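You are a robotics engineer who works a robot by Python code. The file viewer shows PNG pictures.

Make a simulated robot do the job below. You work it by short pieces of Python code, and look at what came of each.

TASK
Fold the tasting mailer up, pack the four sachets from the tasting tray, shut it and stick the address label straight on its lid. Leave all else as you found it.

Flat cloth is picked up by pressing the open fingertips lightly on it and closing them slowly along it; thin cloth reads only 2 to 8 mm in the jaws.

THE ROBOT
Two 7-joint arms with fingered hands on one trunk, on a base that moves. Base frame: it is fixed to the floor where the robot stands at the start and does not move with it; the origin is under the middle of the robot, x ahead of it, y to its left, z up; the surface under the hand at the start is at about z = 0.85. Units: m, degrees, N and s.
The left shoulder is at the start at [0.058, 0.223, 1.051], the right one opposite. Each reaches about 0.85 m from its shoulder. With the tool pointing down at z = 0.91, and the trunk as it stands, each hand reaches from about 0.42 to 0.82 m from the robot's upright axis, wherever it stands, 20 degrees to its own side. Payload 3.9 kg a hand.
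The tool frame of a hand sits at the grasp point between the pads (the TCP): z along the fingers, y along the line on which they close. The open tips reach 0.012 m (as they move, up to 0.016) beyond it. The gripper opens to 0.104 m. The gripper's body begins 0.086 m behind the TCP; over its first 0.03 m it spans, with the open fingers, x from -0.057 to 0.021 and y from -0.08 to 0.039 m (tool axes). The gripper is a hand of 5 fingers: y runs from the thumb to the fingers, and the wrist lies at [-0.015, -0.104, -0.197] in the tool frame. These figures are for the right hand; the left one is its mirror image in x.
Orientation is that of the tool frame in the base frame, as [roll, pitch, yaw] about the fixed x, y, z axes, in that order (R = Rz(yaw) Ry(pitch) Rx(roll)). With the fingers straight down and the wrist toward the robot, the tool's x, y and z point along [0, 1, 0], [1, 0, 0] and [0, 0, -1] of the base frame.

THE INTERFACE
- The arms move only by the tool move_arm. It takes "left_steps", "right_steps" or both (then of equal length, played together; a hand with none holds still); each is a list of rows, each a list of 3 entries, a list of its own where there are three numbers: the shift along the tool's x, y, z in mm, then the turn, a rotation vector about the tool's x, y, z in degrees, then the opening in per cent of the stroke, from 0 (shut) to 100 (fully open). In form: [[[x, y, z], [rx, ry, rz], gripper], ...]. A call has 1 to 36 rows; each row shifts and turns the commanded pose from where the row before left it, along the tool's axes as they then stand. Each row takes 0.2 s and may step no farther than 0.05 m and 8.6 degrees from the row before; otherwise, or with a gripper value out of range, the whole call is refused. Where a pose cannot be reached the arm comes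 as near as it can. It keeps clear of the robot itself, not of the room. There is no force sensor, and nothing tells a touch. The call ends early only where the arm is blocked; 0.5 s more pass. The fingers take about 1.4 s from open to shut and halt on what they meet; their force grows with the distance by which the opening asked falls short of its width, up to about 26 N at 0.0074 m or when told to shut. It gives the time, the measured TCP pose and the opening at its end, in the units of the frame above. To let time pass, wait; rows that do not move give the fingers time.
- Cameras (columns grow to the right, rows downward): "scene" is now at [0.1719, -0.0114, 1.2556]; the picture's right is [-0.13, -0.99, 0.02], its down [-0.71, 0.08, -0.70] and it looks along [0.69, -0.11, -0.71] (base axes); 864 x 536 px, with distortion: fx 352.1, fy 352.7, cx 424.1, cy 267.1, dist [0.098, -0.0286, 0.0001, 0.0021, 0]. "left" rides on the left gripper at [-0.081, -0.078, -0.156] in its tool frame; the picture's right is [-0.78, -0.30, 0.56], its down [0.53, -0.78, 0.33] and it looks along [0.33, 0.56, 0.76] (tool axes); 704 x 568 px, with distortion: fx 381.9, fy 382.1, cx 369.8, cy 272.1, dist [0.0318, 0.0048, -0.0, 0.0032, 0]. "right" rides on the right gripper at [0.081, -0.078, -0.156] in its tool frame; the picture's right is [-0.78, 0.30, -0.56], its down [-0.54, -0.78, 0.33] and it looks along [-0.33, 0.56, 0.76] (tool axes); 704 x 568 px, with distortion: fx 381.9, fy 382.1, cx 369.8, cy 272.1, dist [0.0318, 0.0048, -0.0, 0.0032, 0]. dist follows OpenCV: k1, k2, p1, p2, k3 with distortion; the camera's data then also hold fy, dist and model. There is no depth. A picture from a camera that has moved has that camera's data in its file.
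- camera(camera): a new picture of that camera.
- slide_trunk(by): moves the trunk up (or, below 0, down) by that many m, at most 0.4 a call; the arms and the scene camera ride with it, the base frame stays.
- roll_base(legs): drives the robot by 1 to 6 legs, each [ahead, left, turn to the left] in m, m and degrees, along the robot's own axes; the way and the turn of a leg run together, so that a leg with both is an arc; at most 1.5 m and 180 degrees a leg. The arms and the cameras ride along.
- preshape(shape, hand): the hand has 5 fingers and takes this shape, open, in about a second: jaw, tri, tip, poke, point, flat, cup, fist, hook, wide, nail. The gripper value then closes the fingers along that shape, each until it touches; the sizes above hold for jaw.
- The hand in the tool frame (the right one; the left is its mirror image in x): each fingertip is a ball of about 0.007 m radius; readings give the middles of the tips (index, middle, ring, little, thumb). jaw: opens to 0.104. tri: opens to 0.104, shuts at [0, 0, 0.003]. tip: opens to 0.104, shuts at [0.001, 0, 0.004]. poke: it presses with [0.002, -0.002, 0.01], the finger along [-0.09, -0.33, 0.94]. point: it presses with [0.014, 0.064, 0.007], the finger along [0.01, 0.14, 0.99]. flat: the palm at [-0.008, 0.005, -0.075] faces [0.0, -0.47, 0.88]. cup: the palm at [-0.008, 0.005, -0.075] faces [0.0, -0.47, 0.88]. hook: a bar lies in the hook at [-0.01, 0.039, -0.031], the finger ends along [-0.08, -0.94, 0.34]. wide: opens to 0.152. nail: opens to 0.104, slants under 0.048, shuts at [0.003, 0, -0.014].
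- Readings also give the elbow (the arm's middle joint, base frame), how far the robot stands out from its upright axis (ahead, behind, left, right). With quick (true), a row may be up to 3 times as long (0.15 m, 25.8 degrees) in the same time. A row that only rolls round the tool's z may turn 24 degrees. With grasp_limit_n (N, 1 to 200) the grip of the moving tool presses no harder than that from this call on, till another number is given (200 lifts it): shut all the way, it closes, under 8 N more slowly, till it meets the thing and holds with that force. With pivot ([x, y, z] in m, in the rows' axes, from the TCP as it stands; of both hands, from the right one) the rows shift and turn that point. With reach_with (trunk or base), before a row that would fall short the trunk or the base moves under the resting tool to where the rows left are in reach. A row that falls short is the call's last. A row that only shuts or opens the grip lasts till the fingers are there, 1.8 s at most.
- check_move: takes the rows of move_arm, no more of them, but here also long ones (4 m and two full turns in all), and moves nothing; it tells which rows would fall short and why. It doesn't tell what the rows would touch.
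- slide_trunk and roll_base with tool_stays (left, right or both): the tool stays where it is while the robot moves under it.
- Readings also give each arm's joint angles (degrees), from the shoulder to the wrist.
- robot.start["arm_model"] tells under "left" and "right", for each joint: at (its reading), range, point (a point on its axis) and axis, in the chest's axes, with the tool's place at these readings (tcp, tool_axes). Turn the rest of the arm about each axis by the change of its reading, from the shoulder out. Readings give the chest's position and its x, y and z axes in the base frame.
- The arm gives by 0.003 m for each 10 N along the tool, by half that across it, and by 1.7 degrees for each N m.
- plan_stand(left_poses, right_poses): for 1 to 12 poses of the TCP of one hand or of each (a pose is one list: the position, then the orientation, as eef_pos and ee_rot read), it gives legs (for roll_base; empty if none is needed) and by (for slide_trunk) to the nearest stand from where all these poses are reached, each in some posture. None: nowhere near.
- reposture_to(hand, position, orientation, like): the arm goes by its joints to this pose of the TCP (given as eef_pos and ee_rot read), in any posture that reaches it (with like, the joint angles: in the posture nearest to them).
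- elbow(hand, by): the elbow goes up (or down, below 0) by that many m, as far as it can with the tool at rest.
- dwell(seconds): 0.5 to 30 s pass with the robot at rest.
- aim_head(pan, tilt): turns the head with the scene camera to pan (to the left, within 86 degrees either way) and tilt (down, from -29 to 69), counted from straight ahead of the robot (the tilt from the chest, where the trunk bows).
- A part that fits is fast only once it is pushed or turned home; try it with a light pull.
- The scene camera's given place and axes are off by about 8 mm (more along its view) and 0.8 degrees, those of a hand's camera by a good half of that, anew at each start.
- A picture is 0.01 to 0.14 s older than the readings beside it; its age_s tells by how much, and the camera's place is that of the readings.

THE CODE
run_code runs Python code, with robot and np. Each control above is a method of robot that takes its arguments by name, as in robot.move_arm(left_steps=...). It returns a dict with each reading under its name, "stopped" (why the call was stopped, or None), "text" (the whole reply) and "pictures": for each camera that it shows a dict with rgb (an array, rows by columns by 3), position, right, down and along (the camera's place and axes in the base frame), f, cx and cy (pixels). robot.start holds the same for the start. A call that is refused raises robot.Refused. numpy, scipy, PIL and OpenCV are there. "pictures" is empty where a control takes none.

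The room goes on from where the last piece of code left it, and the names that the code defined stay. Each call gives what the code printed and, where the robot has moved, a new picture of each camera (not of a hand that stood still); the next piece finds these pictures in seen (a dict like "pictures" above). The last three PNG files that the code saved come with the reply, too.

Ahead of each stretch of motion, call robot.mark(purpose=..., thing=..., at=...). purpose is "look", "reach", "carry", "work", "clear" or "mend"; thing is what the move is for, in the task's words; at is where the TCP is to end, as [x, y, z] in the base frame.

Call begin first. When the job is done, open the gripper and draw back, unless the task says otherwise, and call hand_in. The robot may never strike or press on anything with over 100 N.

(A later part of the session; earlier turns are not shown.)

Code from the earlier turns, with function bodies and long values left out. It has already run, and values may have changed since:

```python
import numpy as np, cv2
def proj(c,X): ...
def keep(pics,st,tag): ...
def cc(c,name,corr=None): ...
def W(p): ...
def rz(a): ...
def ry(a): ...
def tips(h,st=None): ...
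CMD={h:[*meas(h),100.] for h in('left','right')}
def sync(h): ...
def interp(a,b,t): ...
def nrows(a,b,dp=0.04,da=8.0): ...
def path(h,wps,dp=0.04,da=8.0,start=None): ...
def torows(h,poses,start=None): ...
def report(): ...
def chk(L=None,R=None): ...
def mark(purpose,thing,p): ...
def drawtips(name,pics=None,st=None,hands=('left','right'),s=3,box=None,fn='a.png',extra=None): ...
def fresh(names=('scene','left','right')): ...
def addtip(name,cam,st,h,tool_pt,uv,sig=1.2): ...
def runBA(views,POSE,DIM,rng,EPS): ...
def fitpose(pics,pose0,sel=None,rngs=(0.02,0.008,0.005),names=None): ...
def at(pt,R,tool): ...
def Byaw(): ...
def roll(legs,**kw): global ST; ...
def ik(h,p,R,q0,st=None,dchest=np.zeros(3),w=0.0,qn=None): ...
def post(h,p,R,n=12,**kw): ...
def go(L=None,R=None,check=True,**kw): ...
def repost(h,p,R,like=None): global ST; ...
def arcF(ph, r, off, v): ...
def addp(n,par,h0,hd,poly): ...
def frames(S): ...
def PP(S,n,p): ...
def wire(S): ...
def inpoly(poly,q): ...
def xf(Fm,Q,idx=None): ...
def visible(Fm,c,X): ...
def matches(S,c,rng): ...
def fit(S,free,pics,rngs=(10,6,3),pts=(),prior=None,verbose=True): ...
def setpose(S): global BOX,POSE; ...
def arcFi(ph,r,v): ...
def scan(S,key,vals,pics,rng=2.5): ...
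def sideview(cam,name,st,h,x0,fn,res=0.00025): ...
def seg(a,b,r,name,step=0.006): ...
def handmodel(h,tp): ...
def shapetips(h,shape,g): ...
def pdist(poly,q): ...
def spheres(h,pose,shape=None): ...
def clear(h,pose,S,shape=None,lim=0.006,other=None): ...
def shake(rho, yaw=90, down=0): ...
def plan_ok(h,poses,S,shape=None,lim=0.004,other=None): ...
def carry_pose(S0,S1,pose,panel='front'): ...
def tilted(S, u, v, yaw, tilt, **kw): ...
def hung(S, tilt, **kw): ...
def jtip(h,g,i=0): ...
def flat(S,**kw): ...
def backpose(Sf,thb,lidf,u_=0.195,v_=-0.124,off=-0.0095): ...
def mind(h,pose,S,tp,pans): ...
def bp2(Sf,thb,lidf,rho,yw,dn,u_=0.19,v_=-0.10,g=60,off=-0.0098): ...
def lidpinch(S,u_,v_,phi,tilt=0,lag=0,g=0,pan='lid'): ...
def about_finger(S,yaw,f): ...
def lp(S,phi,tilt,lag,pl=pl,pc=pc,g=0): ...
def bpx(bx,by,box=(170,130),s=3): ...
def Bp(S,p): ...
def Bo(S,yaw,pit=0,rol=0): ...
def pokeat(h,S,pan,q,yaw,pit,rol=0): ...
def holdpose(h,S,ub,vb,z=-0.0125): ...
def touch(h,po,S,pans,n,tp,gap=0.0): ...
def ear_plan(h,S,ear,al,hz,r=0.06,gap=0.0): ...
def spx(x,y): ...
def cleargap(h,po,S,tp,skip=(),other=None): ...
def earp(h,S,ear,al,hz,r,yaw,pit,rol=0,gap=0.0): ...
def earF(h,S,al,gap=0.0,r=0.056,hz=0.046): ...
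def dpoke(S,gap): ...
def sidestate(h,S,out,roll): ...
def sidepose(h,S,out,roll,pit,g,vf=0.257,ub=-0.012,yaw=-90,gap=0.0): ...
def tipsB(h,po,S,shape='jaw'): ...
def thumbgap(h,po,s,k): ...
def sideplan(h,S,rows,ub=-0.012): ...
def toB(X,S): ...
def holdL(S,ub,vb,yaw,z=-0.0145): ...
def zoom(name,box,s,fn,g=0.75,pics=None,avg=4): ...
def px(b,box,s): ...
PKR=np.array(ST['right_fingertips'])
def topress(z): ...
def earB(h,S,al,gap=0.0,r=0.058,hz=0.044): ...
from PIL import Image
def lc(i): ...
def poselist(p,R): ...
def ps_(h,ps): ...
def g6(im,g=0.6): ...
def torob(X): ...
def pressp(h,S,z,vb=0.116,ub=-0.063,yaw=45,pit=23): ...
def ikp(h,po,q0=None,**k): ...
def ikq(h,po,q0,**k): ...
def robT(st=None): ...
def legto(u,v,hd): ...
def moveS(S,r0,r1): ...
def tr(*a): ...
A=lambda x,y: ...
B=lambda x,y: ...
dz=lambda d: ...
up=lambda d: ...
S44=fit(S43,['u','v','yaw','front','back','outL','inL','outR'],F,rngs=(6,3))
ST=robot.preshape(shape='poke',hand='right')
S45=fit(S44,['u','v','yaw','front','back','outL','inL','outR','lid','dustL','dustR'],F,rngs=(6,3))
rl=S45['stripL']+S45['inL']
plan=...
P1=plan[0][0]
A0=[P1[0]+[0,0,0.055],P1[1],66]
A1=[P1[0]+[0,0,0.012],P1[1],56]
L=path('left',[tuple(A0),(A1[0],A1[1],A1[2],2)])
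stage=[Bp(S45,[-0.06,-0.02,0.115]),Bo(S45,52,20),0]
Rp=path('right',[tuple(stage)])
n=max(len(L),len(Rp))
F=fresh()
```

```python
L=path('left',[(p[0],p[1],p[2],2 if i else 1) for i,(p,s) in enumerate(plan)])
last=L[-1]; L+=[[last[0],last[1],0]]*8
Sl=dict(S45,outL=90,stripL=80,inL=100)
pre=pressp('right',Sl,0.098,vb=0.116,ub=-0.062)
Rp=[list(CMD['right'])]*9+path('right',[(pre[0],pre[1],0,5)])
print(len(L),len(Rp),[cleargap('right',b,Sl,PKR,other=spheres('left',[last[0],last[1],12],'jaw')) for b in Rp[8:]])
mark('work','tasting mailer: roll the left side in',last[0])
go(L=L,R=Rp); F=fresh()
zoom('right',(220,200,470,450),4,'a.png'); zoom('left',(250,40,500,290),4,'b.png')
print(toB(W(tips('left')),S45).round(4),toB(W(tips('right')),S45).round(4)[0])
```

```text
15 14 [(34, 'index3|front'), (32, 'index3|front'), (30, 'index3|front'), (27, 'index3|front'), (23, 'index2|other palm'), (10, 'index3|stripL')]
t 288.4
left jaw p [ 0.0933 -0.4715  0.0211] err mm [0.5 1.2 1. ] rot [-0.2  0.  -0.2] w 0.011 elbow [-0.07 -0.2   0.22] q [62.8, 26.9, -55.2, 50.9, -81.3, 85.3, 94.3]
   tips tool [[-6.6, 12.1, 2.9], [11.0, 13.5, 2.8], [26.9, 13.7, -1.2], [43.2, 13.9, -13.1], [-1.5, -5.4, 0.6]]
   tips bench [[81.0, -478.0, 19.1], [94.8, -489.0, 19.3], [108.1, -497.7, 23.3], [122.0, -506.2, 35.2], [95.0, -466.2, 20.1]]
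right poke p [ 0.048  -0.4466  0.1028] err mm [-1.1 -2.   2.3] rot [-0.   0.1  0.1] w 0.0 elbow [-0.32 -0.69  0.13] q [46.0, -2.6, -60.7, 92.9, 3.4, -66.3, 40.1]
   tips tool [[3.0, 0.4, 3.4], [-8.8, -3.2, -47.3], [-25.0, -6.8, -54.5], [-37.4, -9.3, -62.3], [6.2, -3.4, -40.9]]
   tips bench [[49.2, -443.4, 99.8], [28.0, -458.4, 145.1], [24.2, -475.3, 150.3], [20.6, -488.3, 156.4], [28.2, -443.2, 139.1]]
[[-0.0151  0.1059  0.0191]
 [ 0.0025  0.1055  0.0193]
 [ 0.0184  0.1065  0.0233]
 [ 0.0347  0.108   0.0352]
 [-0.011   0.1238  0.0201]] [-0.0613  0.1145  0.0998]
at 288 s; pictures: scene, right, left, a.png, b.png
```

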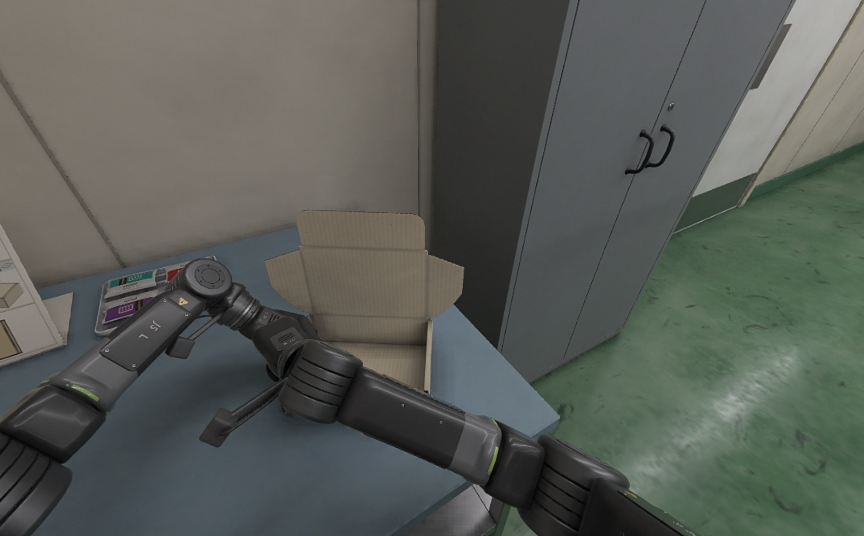

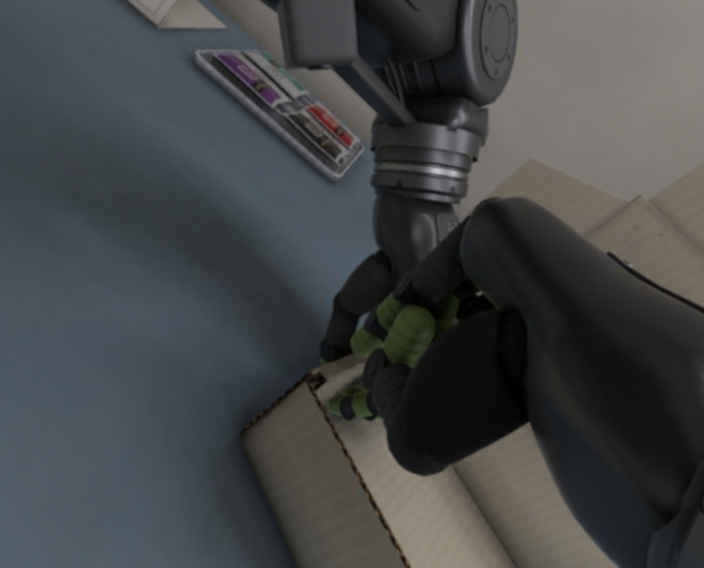

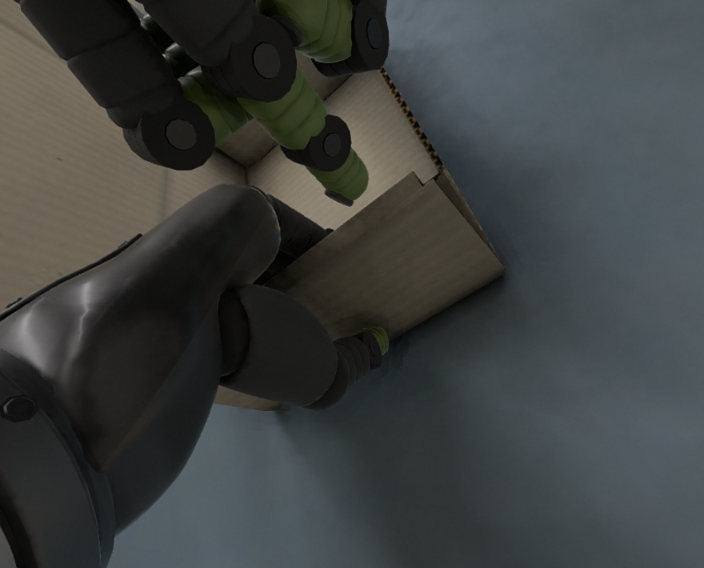

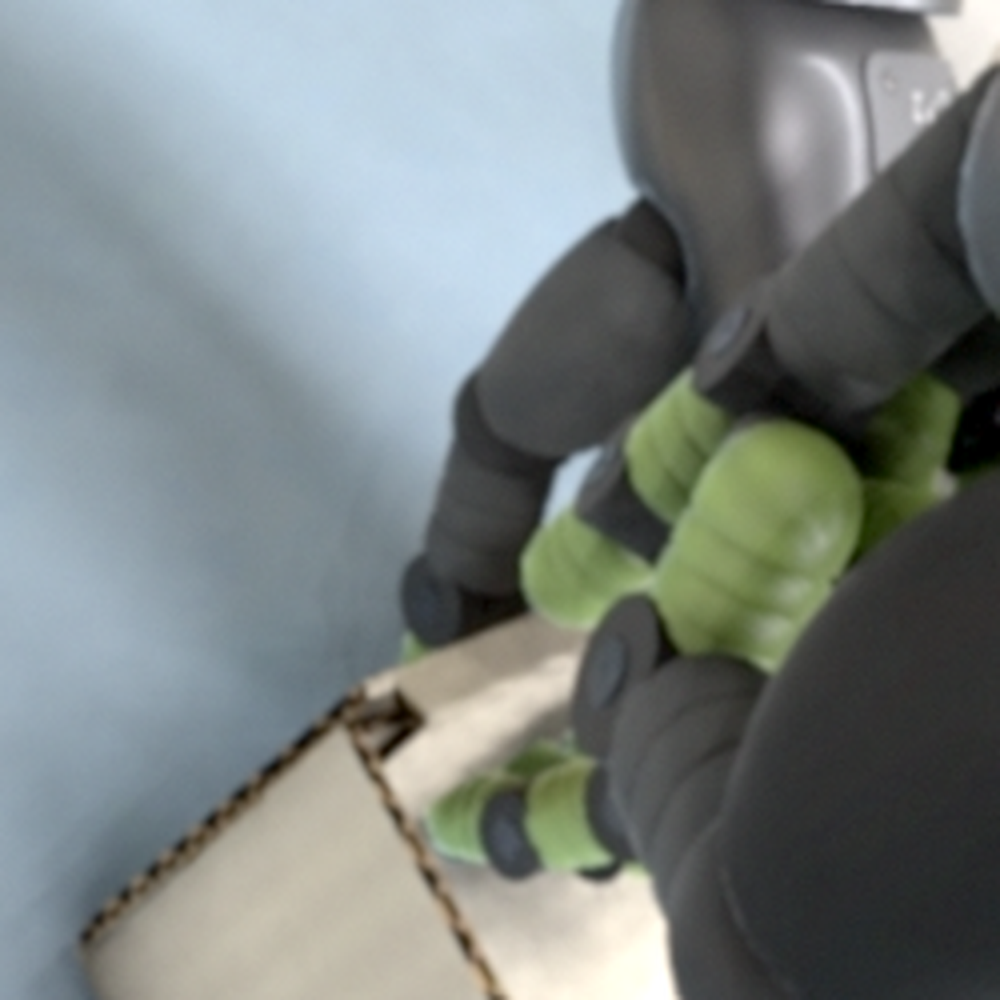

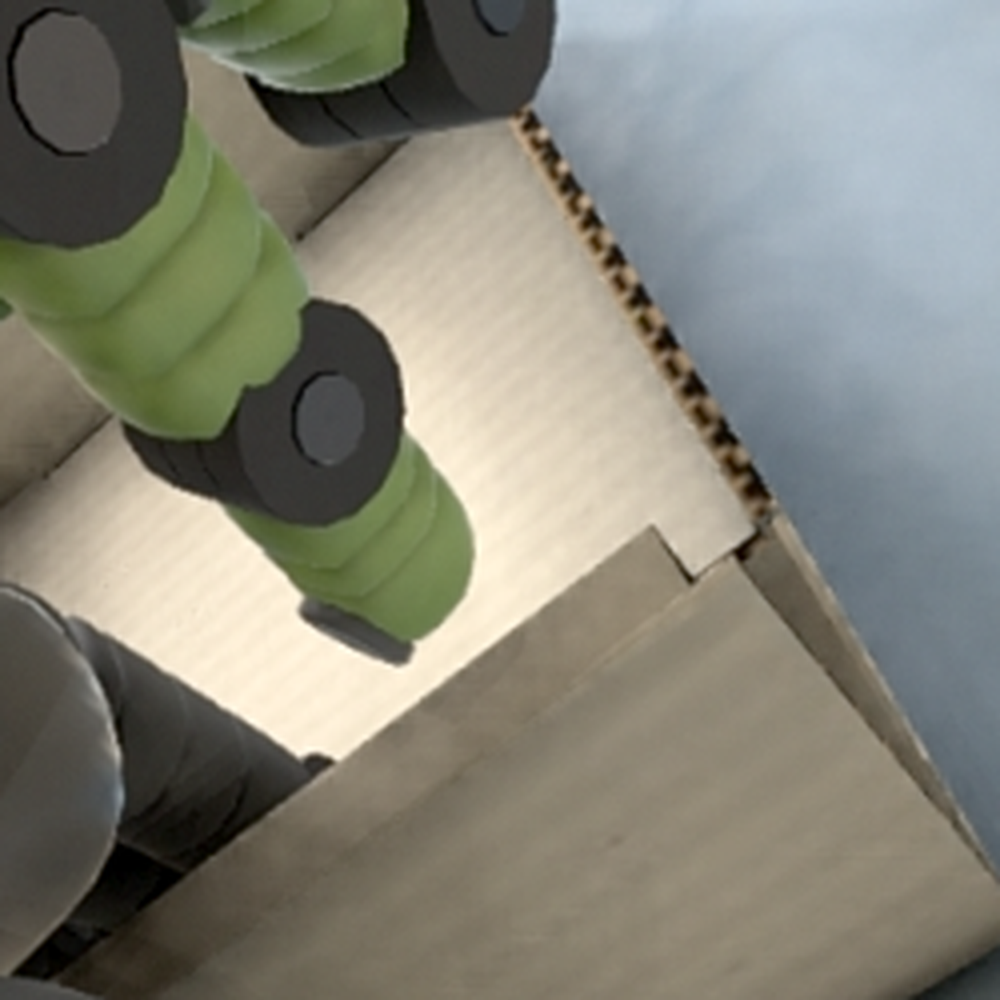

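```python
keep(F,ST,'prepressL')
cl,cr=cc(F['left'],'left'),cc(F['right'],'right')
A=lambda x,y:(250+x/4-0.5,40+y/4-0.5); B=lambda x,y:(220+x/4-0.5,200+y/4-0.5)
S46=fit(dict(S45,v=S45['v']-0.003,u=S45['u']-0.002,outL=90,stripL=82,inL=100),['u','v','yaw','front','back','outL'],F,rngs=(8,5,3))
for k,a,b in [('ball',A(395,565),B(578,572)),('strip inner',A(655,527),B(425,718)),('strip outer',A(697,580),B(398,688)),('outer top',A(737,558),B(362,680))]:
    X=tr((cl,a),(cr,b)); print(k,toB(X,S46).round(4),(proj(cl,X)[0]-a).round(1),(proj(cr,X)[0]-b).round(1))
print(toB(W(tips('right')),S46).round(4)[0], toB(W(tips('left')),S46).round(4))
```

```text
([('scene', 210, 0.53), ('left', 50, 0.62), ('right', 42, 0.36)], [])
{'u': (0.0303, 0.3), 'v': (-0.577, 0.3), 'yaw': (-34.9, 0.2), 'front': (87.1, 0.4), 'back': (88.9, 0.2), 'outL': (89.9, 0.4)}
ball [-0.0583  0.1215  0.0957] [-3.1 -0.8] [-2.   0.4]
strip inner [-0.0745  0.1162  0.0778] [-1.5 -0.3] [-1.1  0.1]
strip outer [-0.0747  0.1215  0.0757] [-3.4 -0.6] [-2.4  0.2]
outer top [-0.0789  0.1236  0.0764] [-1.3 -0.2] [-0.9  0. ]
[-0.0609  0.1204  0.0998] [[-0.015   0.1102  0.0191]
 [ 0.0026  0.1091  0.0193]
 [ 0.0185  0.1095  0.0233]
 [ 0.0348  0.1105  0.0352]
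 [-0.0103  0.1279  0.0201]]
at 288 s; pictures: none, as the robot has not moved
```

```python
Rb=rz(S46['yaw']); p0=CMD['right'][0]+Rb@[-0.001,-0.0045,0]; R_=CMD['right'][1]
dz=lambda d:p0+np.array([0,0,-d])
Rp=path('right',[(dz(0.006),R_,0,1),(dz(0.012),R_,0,1),(dz(0.026),R_,0,4),(dz(0.026),R_,0,1)])
mark('work','tasting mailer: press the left side tabs home',dz(0.014))
go(R=Rp); F1=fresh()
print(toB(W(tips('right')),S46).round(4)[0])
zoom('right',(220,200,470,450),4,'a.png'); zoom('left',(250,40,500,290),4,'b.png')
```

```text
t 290.2
left jaw p [ 0.0931 -0.4716  0.0212] err mm [0.3 1.  1.1] rot [-0.2  0.1 -0.2] w 0.0111 elbow [-0.07 -0.2   0.23] q [62.9, 26.6, -55.3, 50.3, -81.3, 85.3, 93.9]
   tips tool [[-6.6, 12.1, 2.9], [10.8, 12.0, 2.8], [26.9, 13.7, -1.2], [42.3, 14.9, -12.1], [-1.5, -5.4, 0.6]]
   tips bench [[80.8, -478.2, 19.2], [95.3, -487.8, 19.3], [107.9, -497.9, 23.4], [120.5, -506.8, 34.4], [94.9, -466.4, 20.2]]
right poke p [ 0.0472 -0.4471  0.0858] err mm [ 1.6  0.7 11.3] rot [-1.2  0.3 -0.1] w 0.0 elbow [-0.33 -0.69  0.13] q [44.6, -1.5, -62.1, 92.2, 1.5, -63.1, 41.8]
   tips tool [[2.0, 0.1, 3.2], [-8.8, -3.2, -47.3], [-25.0, -6.8, -54.5], [-37.4, -9.3, -62.3], [6.2, -3.4, -40.9]]
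   tips bench [[48.3, -444.9, 82.9], [26.4, -459.2, 127.6], [22.5, -476.1, 132.6], [18.9, -489.2, 138.7], [26.7, -444.0, 121.7]]
[-0.0608  0.1186  0.0829]
at 290 s; pictures: scene, right, a.png, b.png
```

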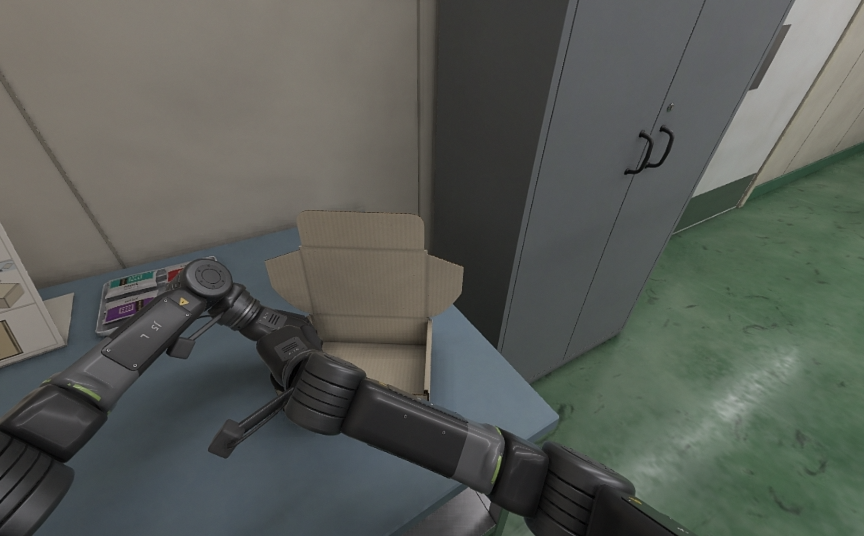

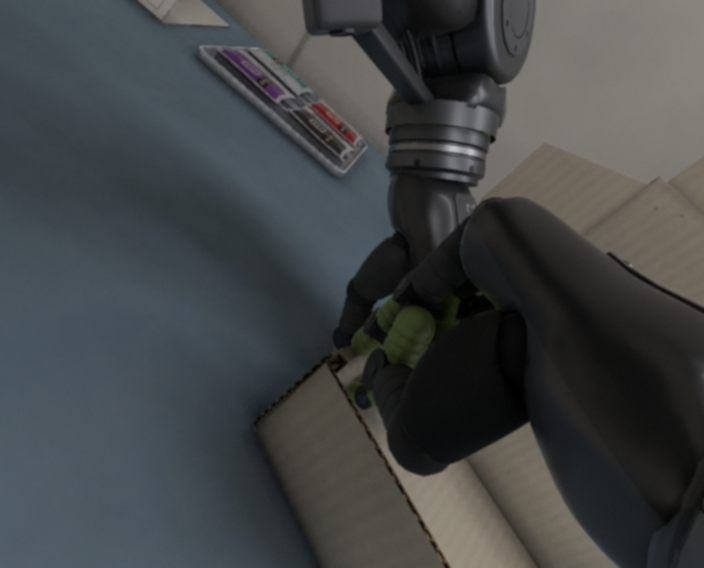

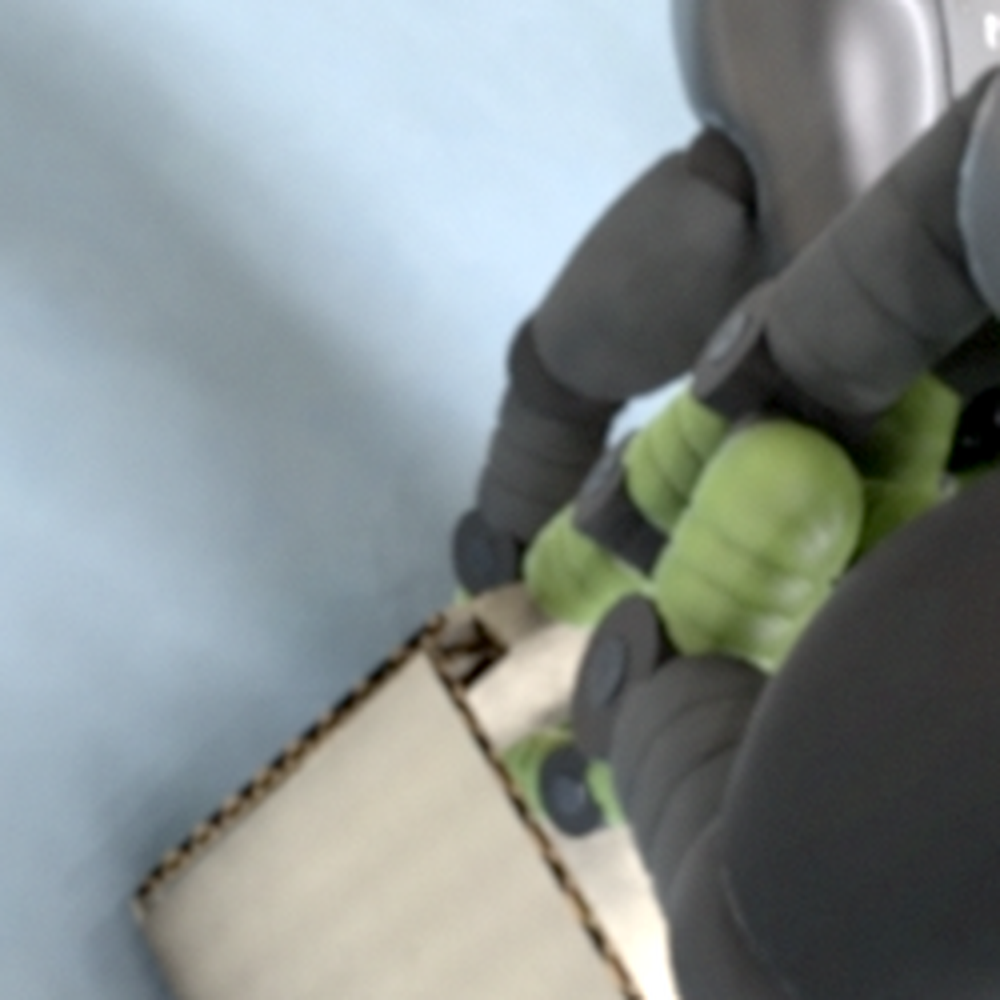

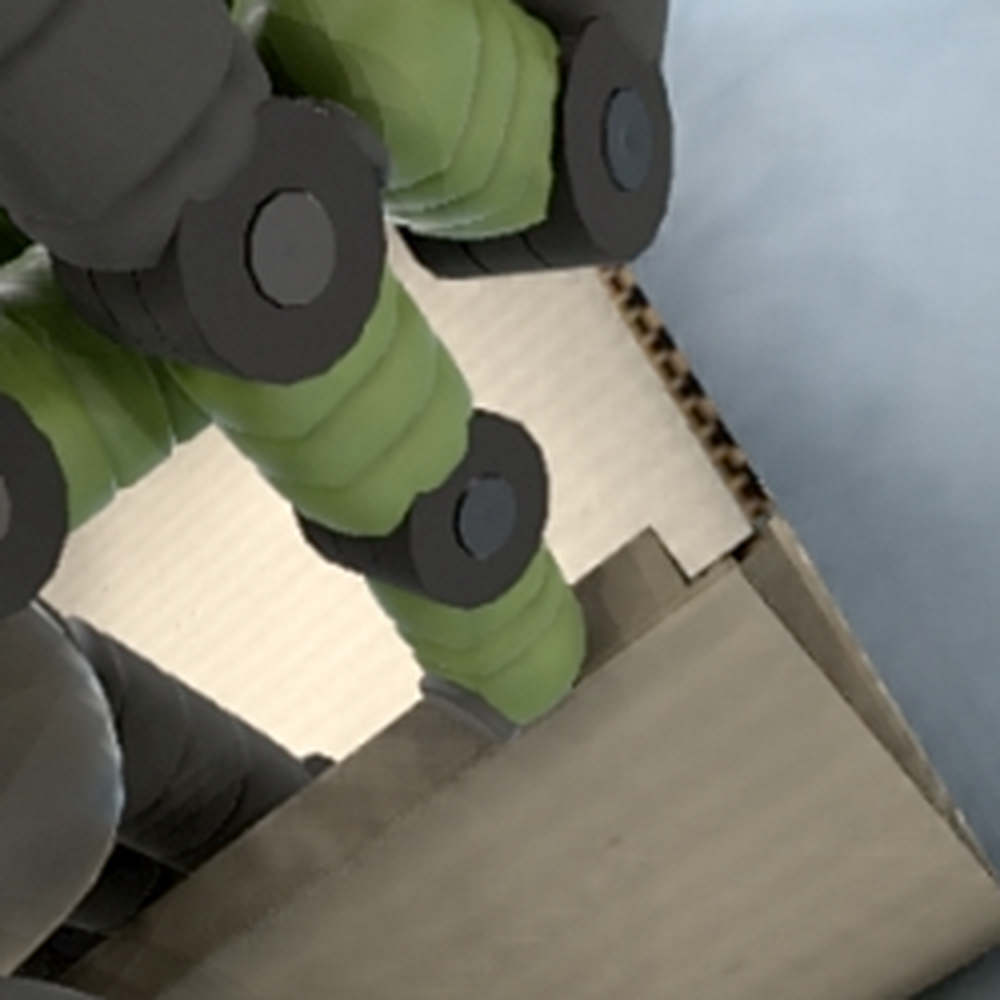

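```python
p1=p0+Rb@[0,-0.005,0]; dz1=lambda d:p1+np.array([0,0,-d])
Rp=path('right',[(dz(0.018),R_,0,1),(dz(0.010),R_,0,1),(dz1(0.009),R_,0,1),(dz1(0.014),R_,0,1),(dz1(0.026),R_,0,3),(dz1(0.026),R_,0,1)])
mark('mend','tasting mailer: press the left side tabs home',dz1(0.014))
go(R=Rp); F2=fresh()
print(toB(W(tips('right')),S46).round(4)[0])
zoom('right',(220,200,470,450),4,'a.png'); zoom('left',(250,40,500,290),4,'b.png')
Image.fromarray(np.concatenate([g6(x['left']['rgb'][150:200,395:445],0.8) for x in (F,F1,F2)],1)).resize((150*9,450),Image.LANCZOS).save('c.png')
```

```text
t 292.1
left jaw p [ 0.0931 -0.4711  0.0212] err mm [0.3 1.6 1.1] rot [-0.2  0.1 -0.3] w 0.0111 elbow [-0.07 -0.2   0.23] q [62.9, 26.7, -55.2, 50.2, -81.4, 85.2, 93.9]
   tips tool [[-7.3, 11.1, 3.0], [10.8, 12.0, 2.8], [26.9, 13.7, -1.2], [42.3, 14.9, -12.1], [-1.4, -6.8, 1.2]]
   tips bench [[80.8, -476.5, 19.0], [95.4, -487.2, 19.3], [108.0, -497.3, 23.4], [120.6, -506.2, 34.4], [95.7, -464.8, 19.5]]
right poke p [ 0.0407 -0.4507  0.0883] err mm [-2.   1.2 13.8] rot [-1.4  0.5 -0.1] w 0.0 elbow [-0.33 -0.69  0.12] q [44.0, -0.7, -61.6, 93.8, 1.6, -63.4, 41.4]
   tips tool [[1.8, 0.9, 3.0], [-8.8, -3.2, -47.3], [-25.0, -6.8, -54.5], [-37.4, -9.3, -62.3], [6.0, -3.6, -42.2]]
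   tips bench [[42.5, -448.6, 86.0], [19.8, -463.0, 130.0], [16.0, -480.0, 134.9], [12.4, -493.1, 140.9], [19.4, -448.1, 125.3]]
[-0.0634  0.1123  0.086 ]
at 292 s; pictures: scene, right, a.png, b.png, c.png
```

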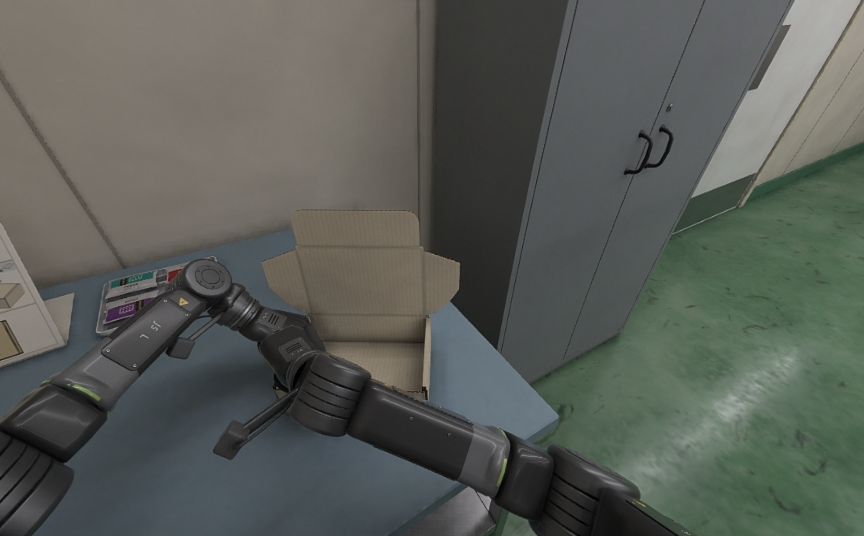

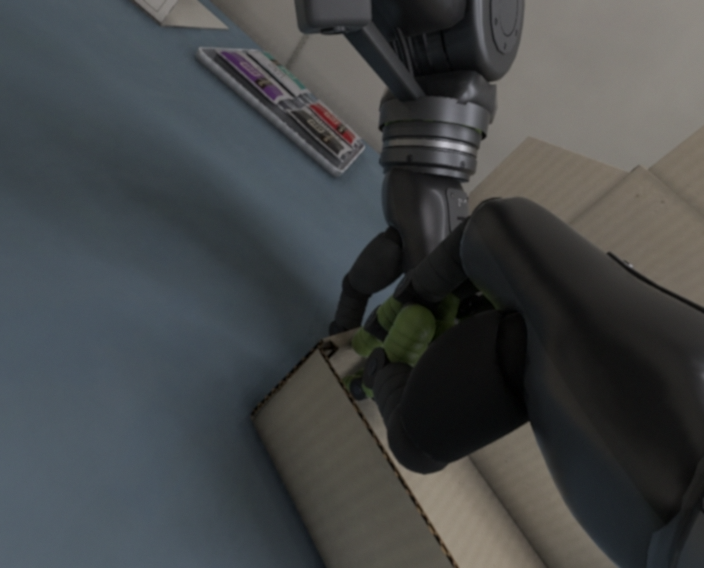

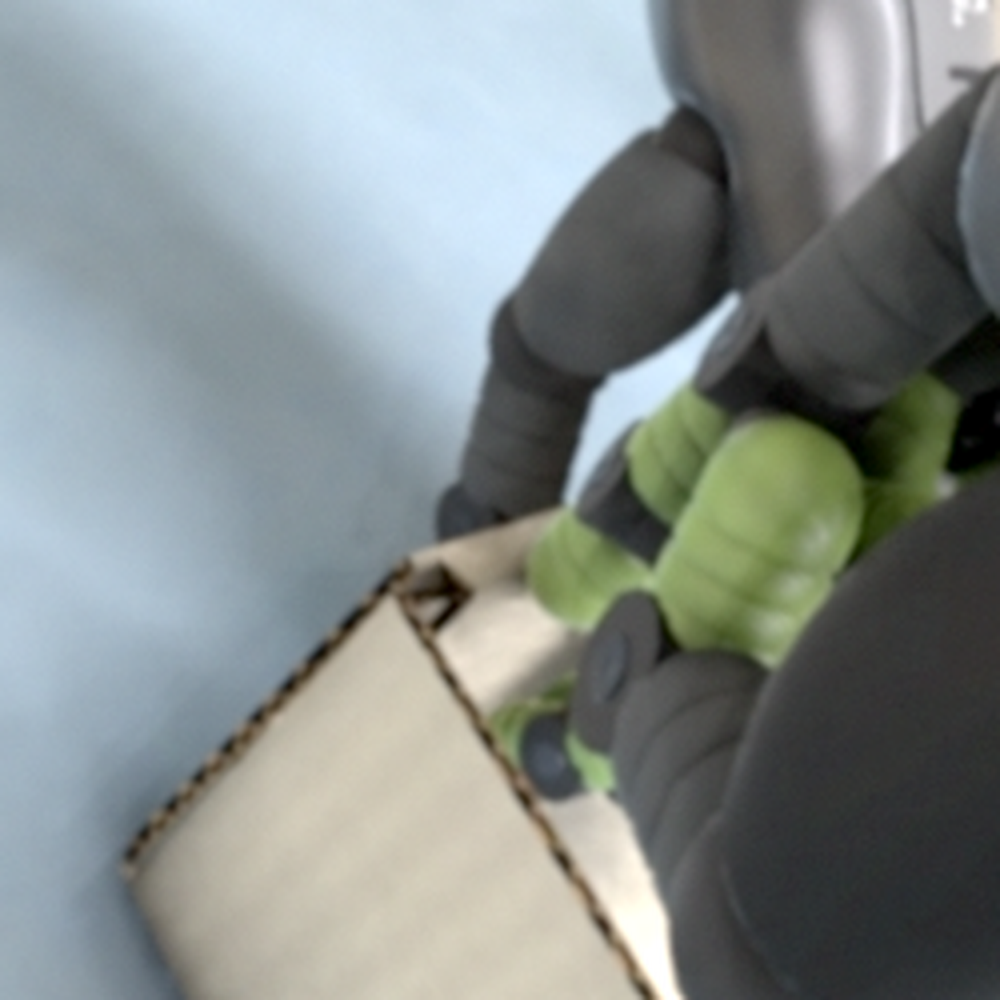

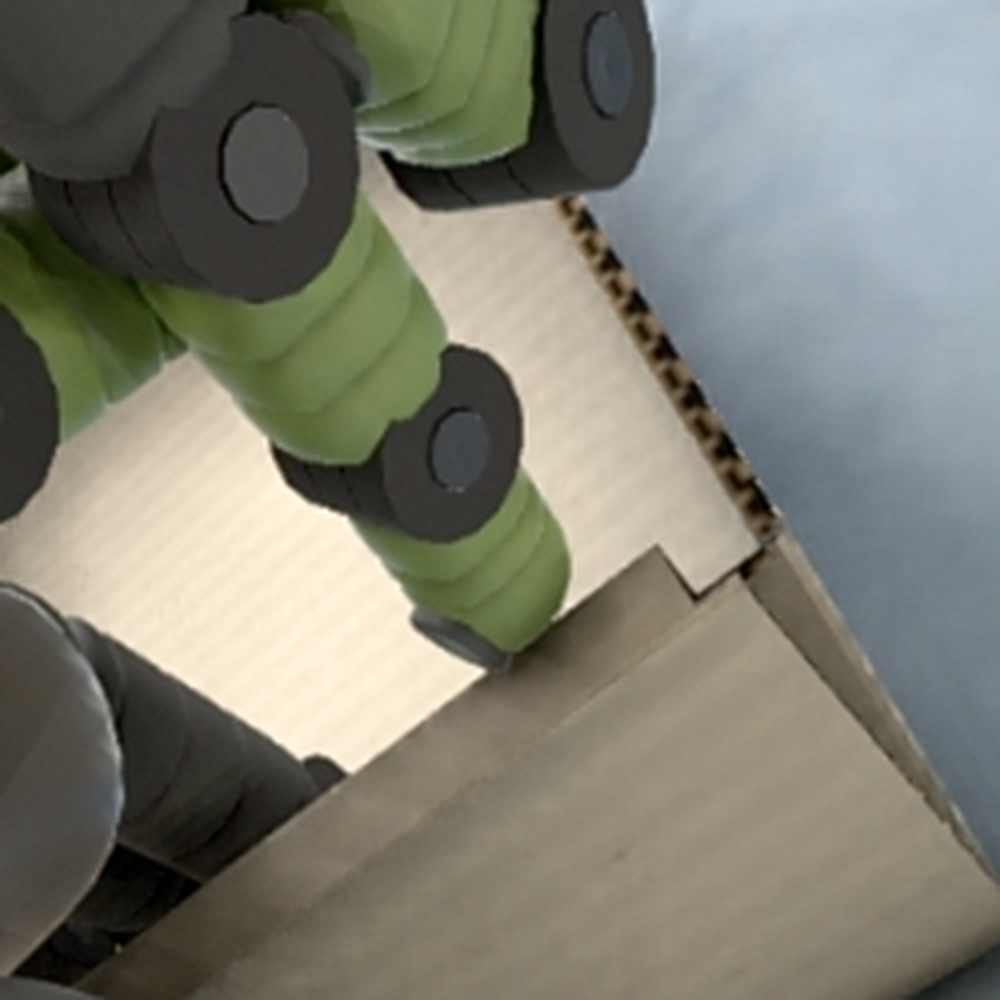

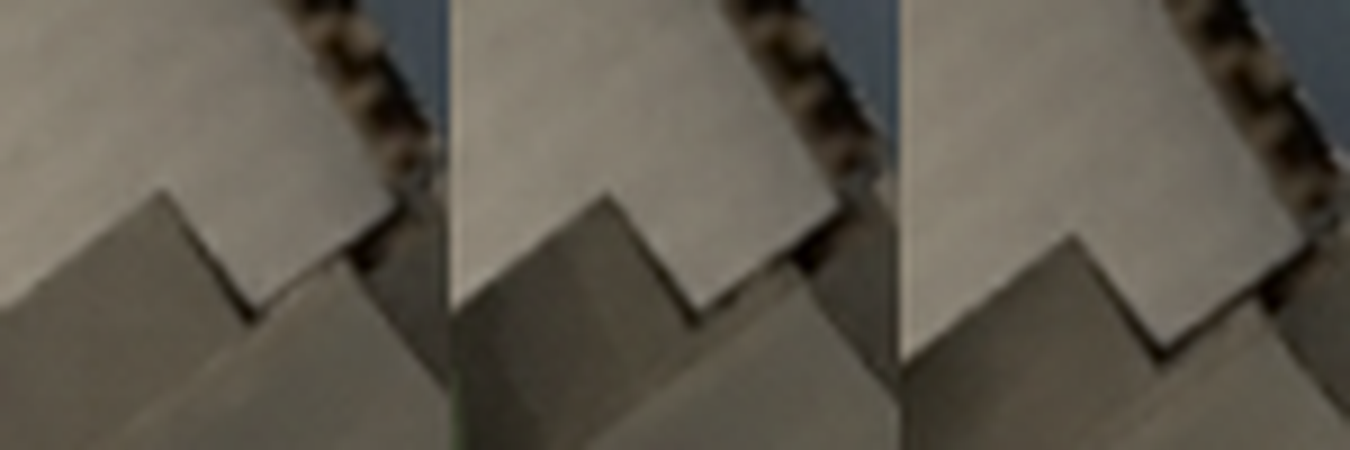

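```python
p2=dz1(0.0245)+Rb@[0,-0.0025,0]
Rp=path('right',[(p2,R_,0,2),(p2,R_,0,8)])
pl=CMD['left']; L=[[pl[0].copy(),pl[1],g] for g in (0,0,0,10,10,14,18,22,28,38)]
mark('work','tasting mailer: seat the left side tabs in their slots',pl[0])
go(L=L,R=Rp); F3=fresh(); keep(F3,ST,'pressL2')
print(toB(W(tips('right')),S46).round(4)[0])
zoom('right',(220,200,470,450),4,'a.png'); zoom('left',(250,40,500,290),4,'b.png')
Image.fromarray(np.concatenate([g6(x['left']['rgb'][150:200,395:445],0.8) for x in (F,F2,F3)],1)).resize((150*9,450),Image.LANCZOS).save('c.png')
```

```text
t 296.2
left jaw p [ 0.0926 -0.4733  0.0197] err mm [-0.2 -0.7 -0.4] rot [-0.2  0.1 -0.3] w 0.0387 elbow [-0.07 -0.2   0.23] q [63.0, 26.3, -55.3, 49.7, -81.3, 85.2, 93.6]
   tips tool [[-6.7, 27.0, 4.4], [11.0, 25.5, 4.5], [26.7, 27.1, 0.0], [41.7, 29.0, -12.5], [0.1, -28.2, 3.2]]
   tips bench [[71.9, -492.3, 17.3], [87.5, -500.9, 17.1], [99.8, -510.6, 21.7], [111.8, -519.8, 34.4], [108.2, -450.2, 14.4]]
right poke p [ 0.0396 -0.4518  0.0848] err mm [-1.7  2.1  8.8] rot [-1.1  0.5 -0.2] w 0.0 elbow [-0.34 -0.7   0.12] q [43.8, -0.4, -61.7, 94.0, 1.9, -63.5, 41.2]
   tips tool [[2.2, 3.8, 4.7], [-8.8, -3.2, -47.3], [-25.0, -6.8, -54.5], [-37.4, -9.3, -62.3], [6.0, -3.6, -42.2]]
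   tips bench [[44.7, -448.8, 82.1], [19.0, -464.0, 126.6], [15.2, -481.0, 131.6], [11.6, -494.1, 137.6], [18.5, -449.1, 121.9]]
[-0.0615  0.1134  0.0821]
at 296 s; pictures: scene, left, a.png, b.png, c.png
```

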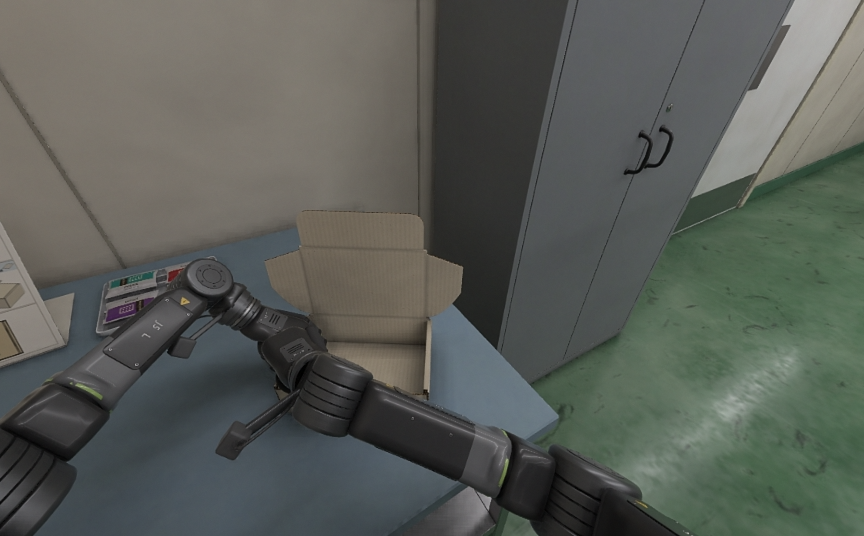

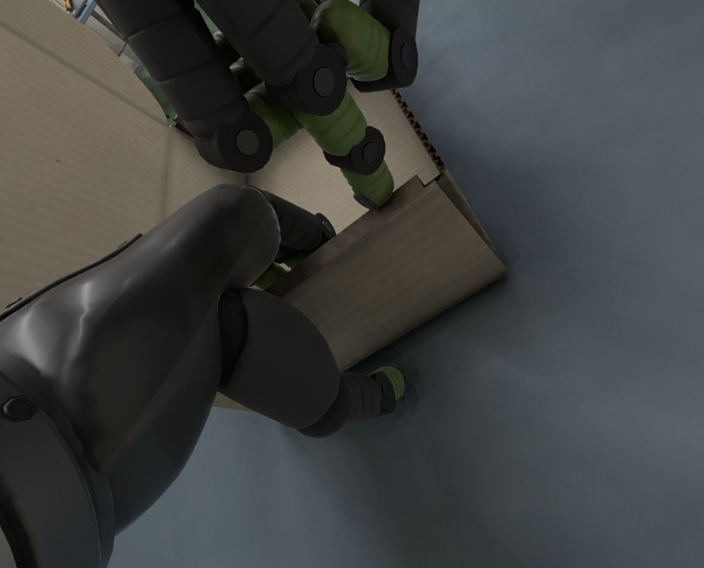

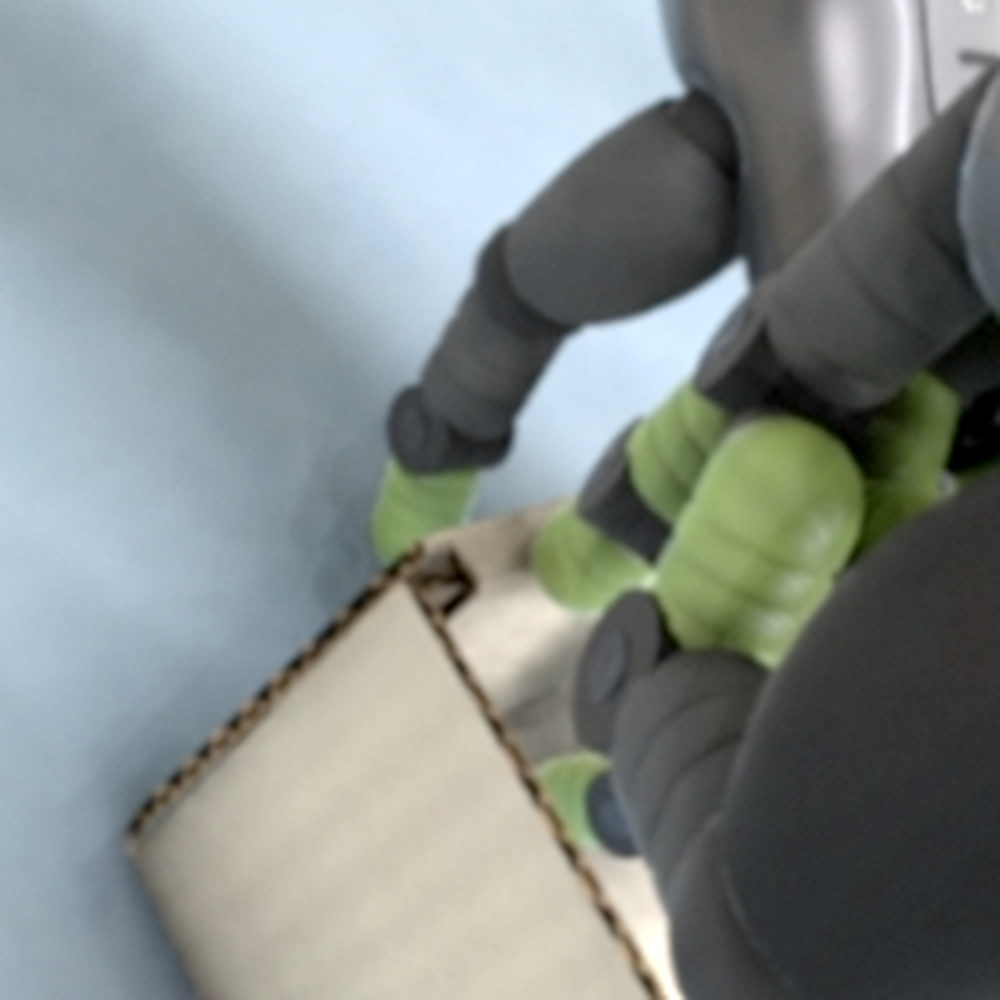

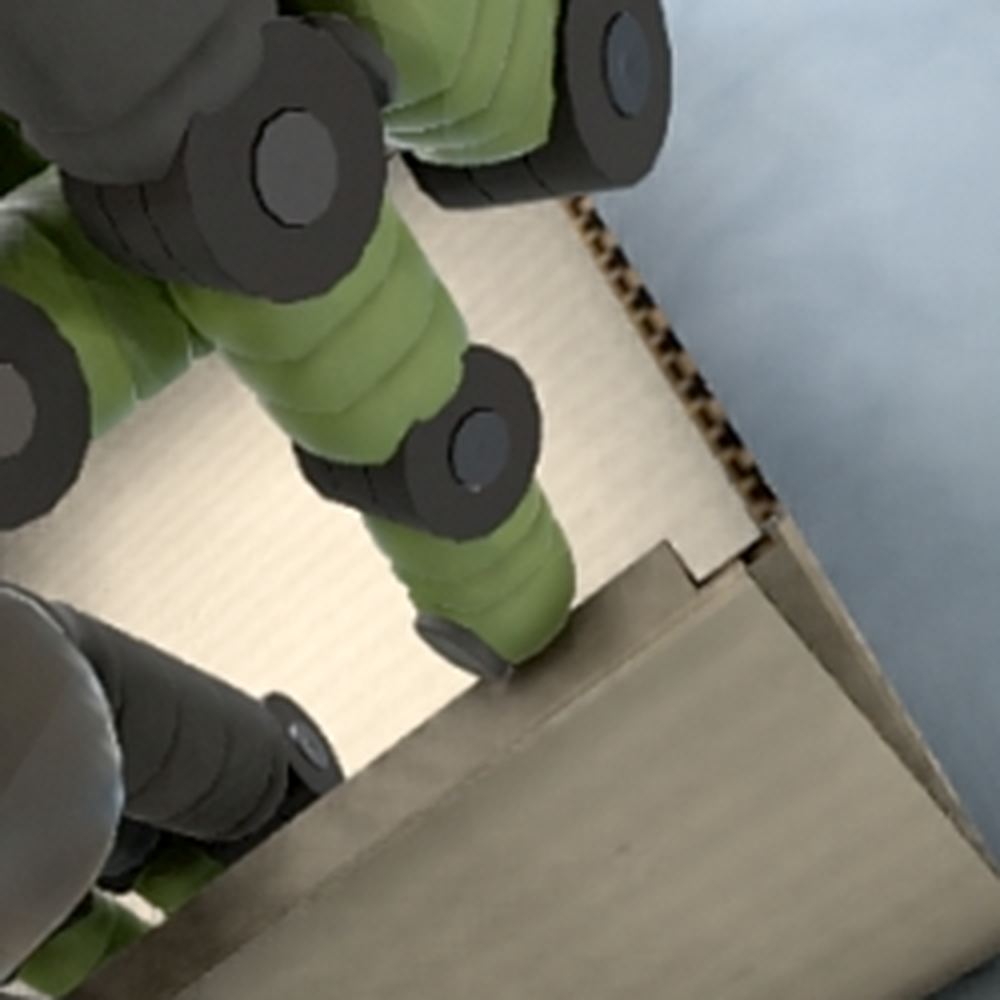

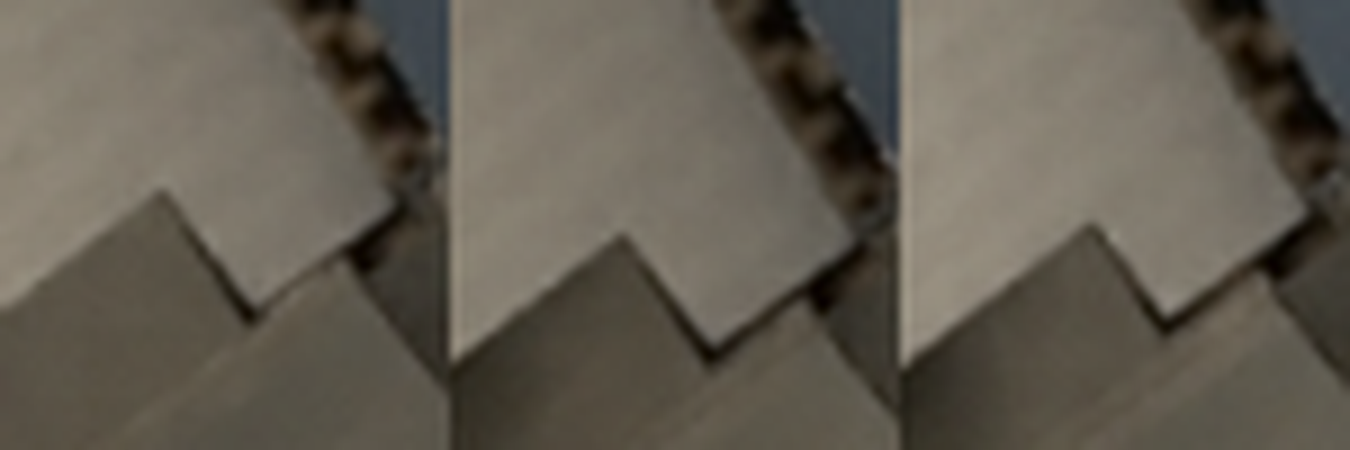

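```python
up=lambda d:[p2+[0,0,d],R_,0]
Rp=[up(0)]*5+[up(0.003),up(0.006),up(0.009),up(0.013),up(0.026)]
stage=[Bp(S46,[-0.05,-0.02,0.125]),Bo(S46,52,20),0]
Rp+=path('right',[tuple(stage)],start=Rp[-1])
mark('clear','tasting mailer: left side wall',stage[0])
go(R=Rp); F4=fresh(); keep(F4,ST,'lockedL')
Image.fromarray(np.concatenate([g6(x['left']['rgb'][150:200,395:445],0.8) for x in (F,F3,F4)],1)).resize((150*9,450),Image.LANCZOS).save('c.png')
zoom('right',(230,200,380,300),8,'a.png',avg=8)
zoom('left',(200,40,420,220),6,'b.png',avg=6)
```

```text
t 299.6
left jaw p [ 0.0939 -0.4729  0.0202] err mm [ 1.1 -0.3  0.1] rot [-0.2  0.  -0.3] w 0.0387 elbow [-0.07 -0.2   0.23] q [62.9, 26.5, -55.3, 50.1, -81.3, 85.2, 93.9]
   tips tool [[-6.7, 27.0, 4.4], [11.0, 25.5, 4.5], [26.7, 27.1, 0.0], [41.7, 29.0, -12.5], [0.1, -28.2, 3.2]]
   tips bench [[73.3, -491.9, 17.8], [88.8, -500.5, 17.6], [101.2, -510.2, 22.2], [113.1, -519.4, 34.8], [109.5, -449.8, 14.9]]
right poke p [-0.0223 -0.5649  0.1281] err mm [-0.2 -0.1  3.1] rot [-0.2 -0.1 -0.2] w 0.0 elbow [-0.38 -0.81  0.15] q [46.6, 21.5, -53.2, 113.1, 28.9, -65.6, 27.2]
   tips tool [[2.0, 1.0, 3.2], [-8.8, -3.2, -47.3], [-25.0, -6.8, -54.5], [-37.4, -9.3, -62.3], [6.0, -3.6, -42.2]]
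   tips bench [[-21.0, -562.4, 125.4], [-38.2, -579.0, 171.4], [-39.0, -596.1, 177.0], [-40.1, -609.5, 183.5], [-41.3, -564.4, 166.4]]
at 300 s; pictures: scene, right, c.png, a.png, b.png
```

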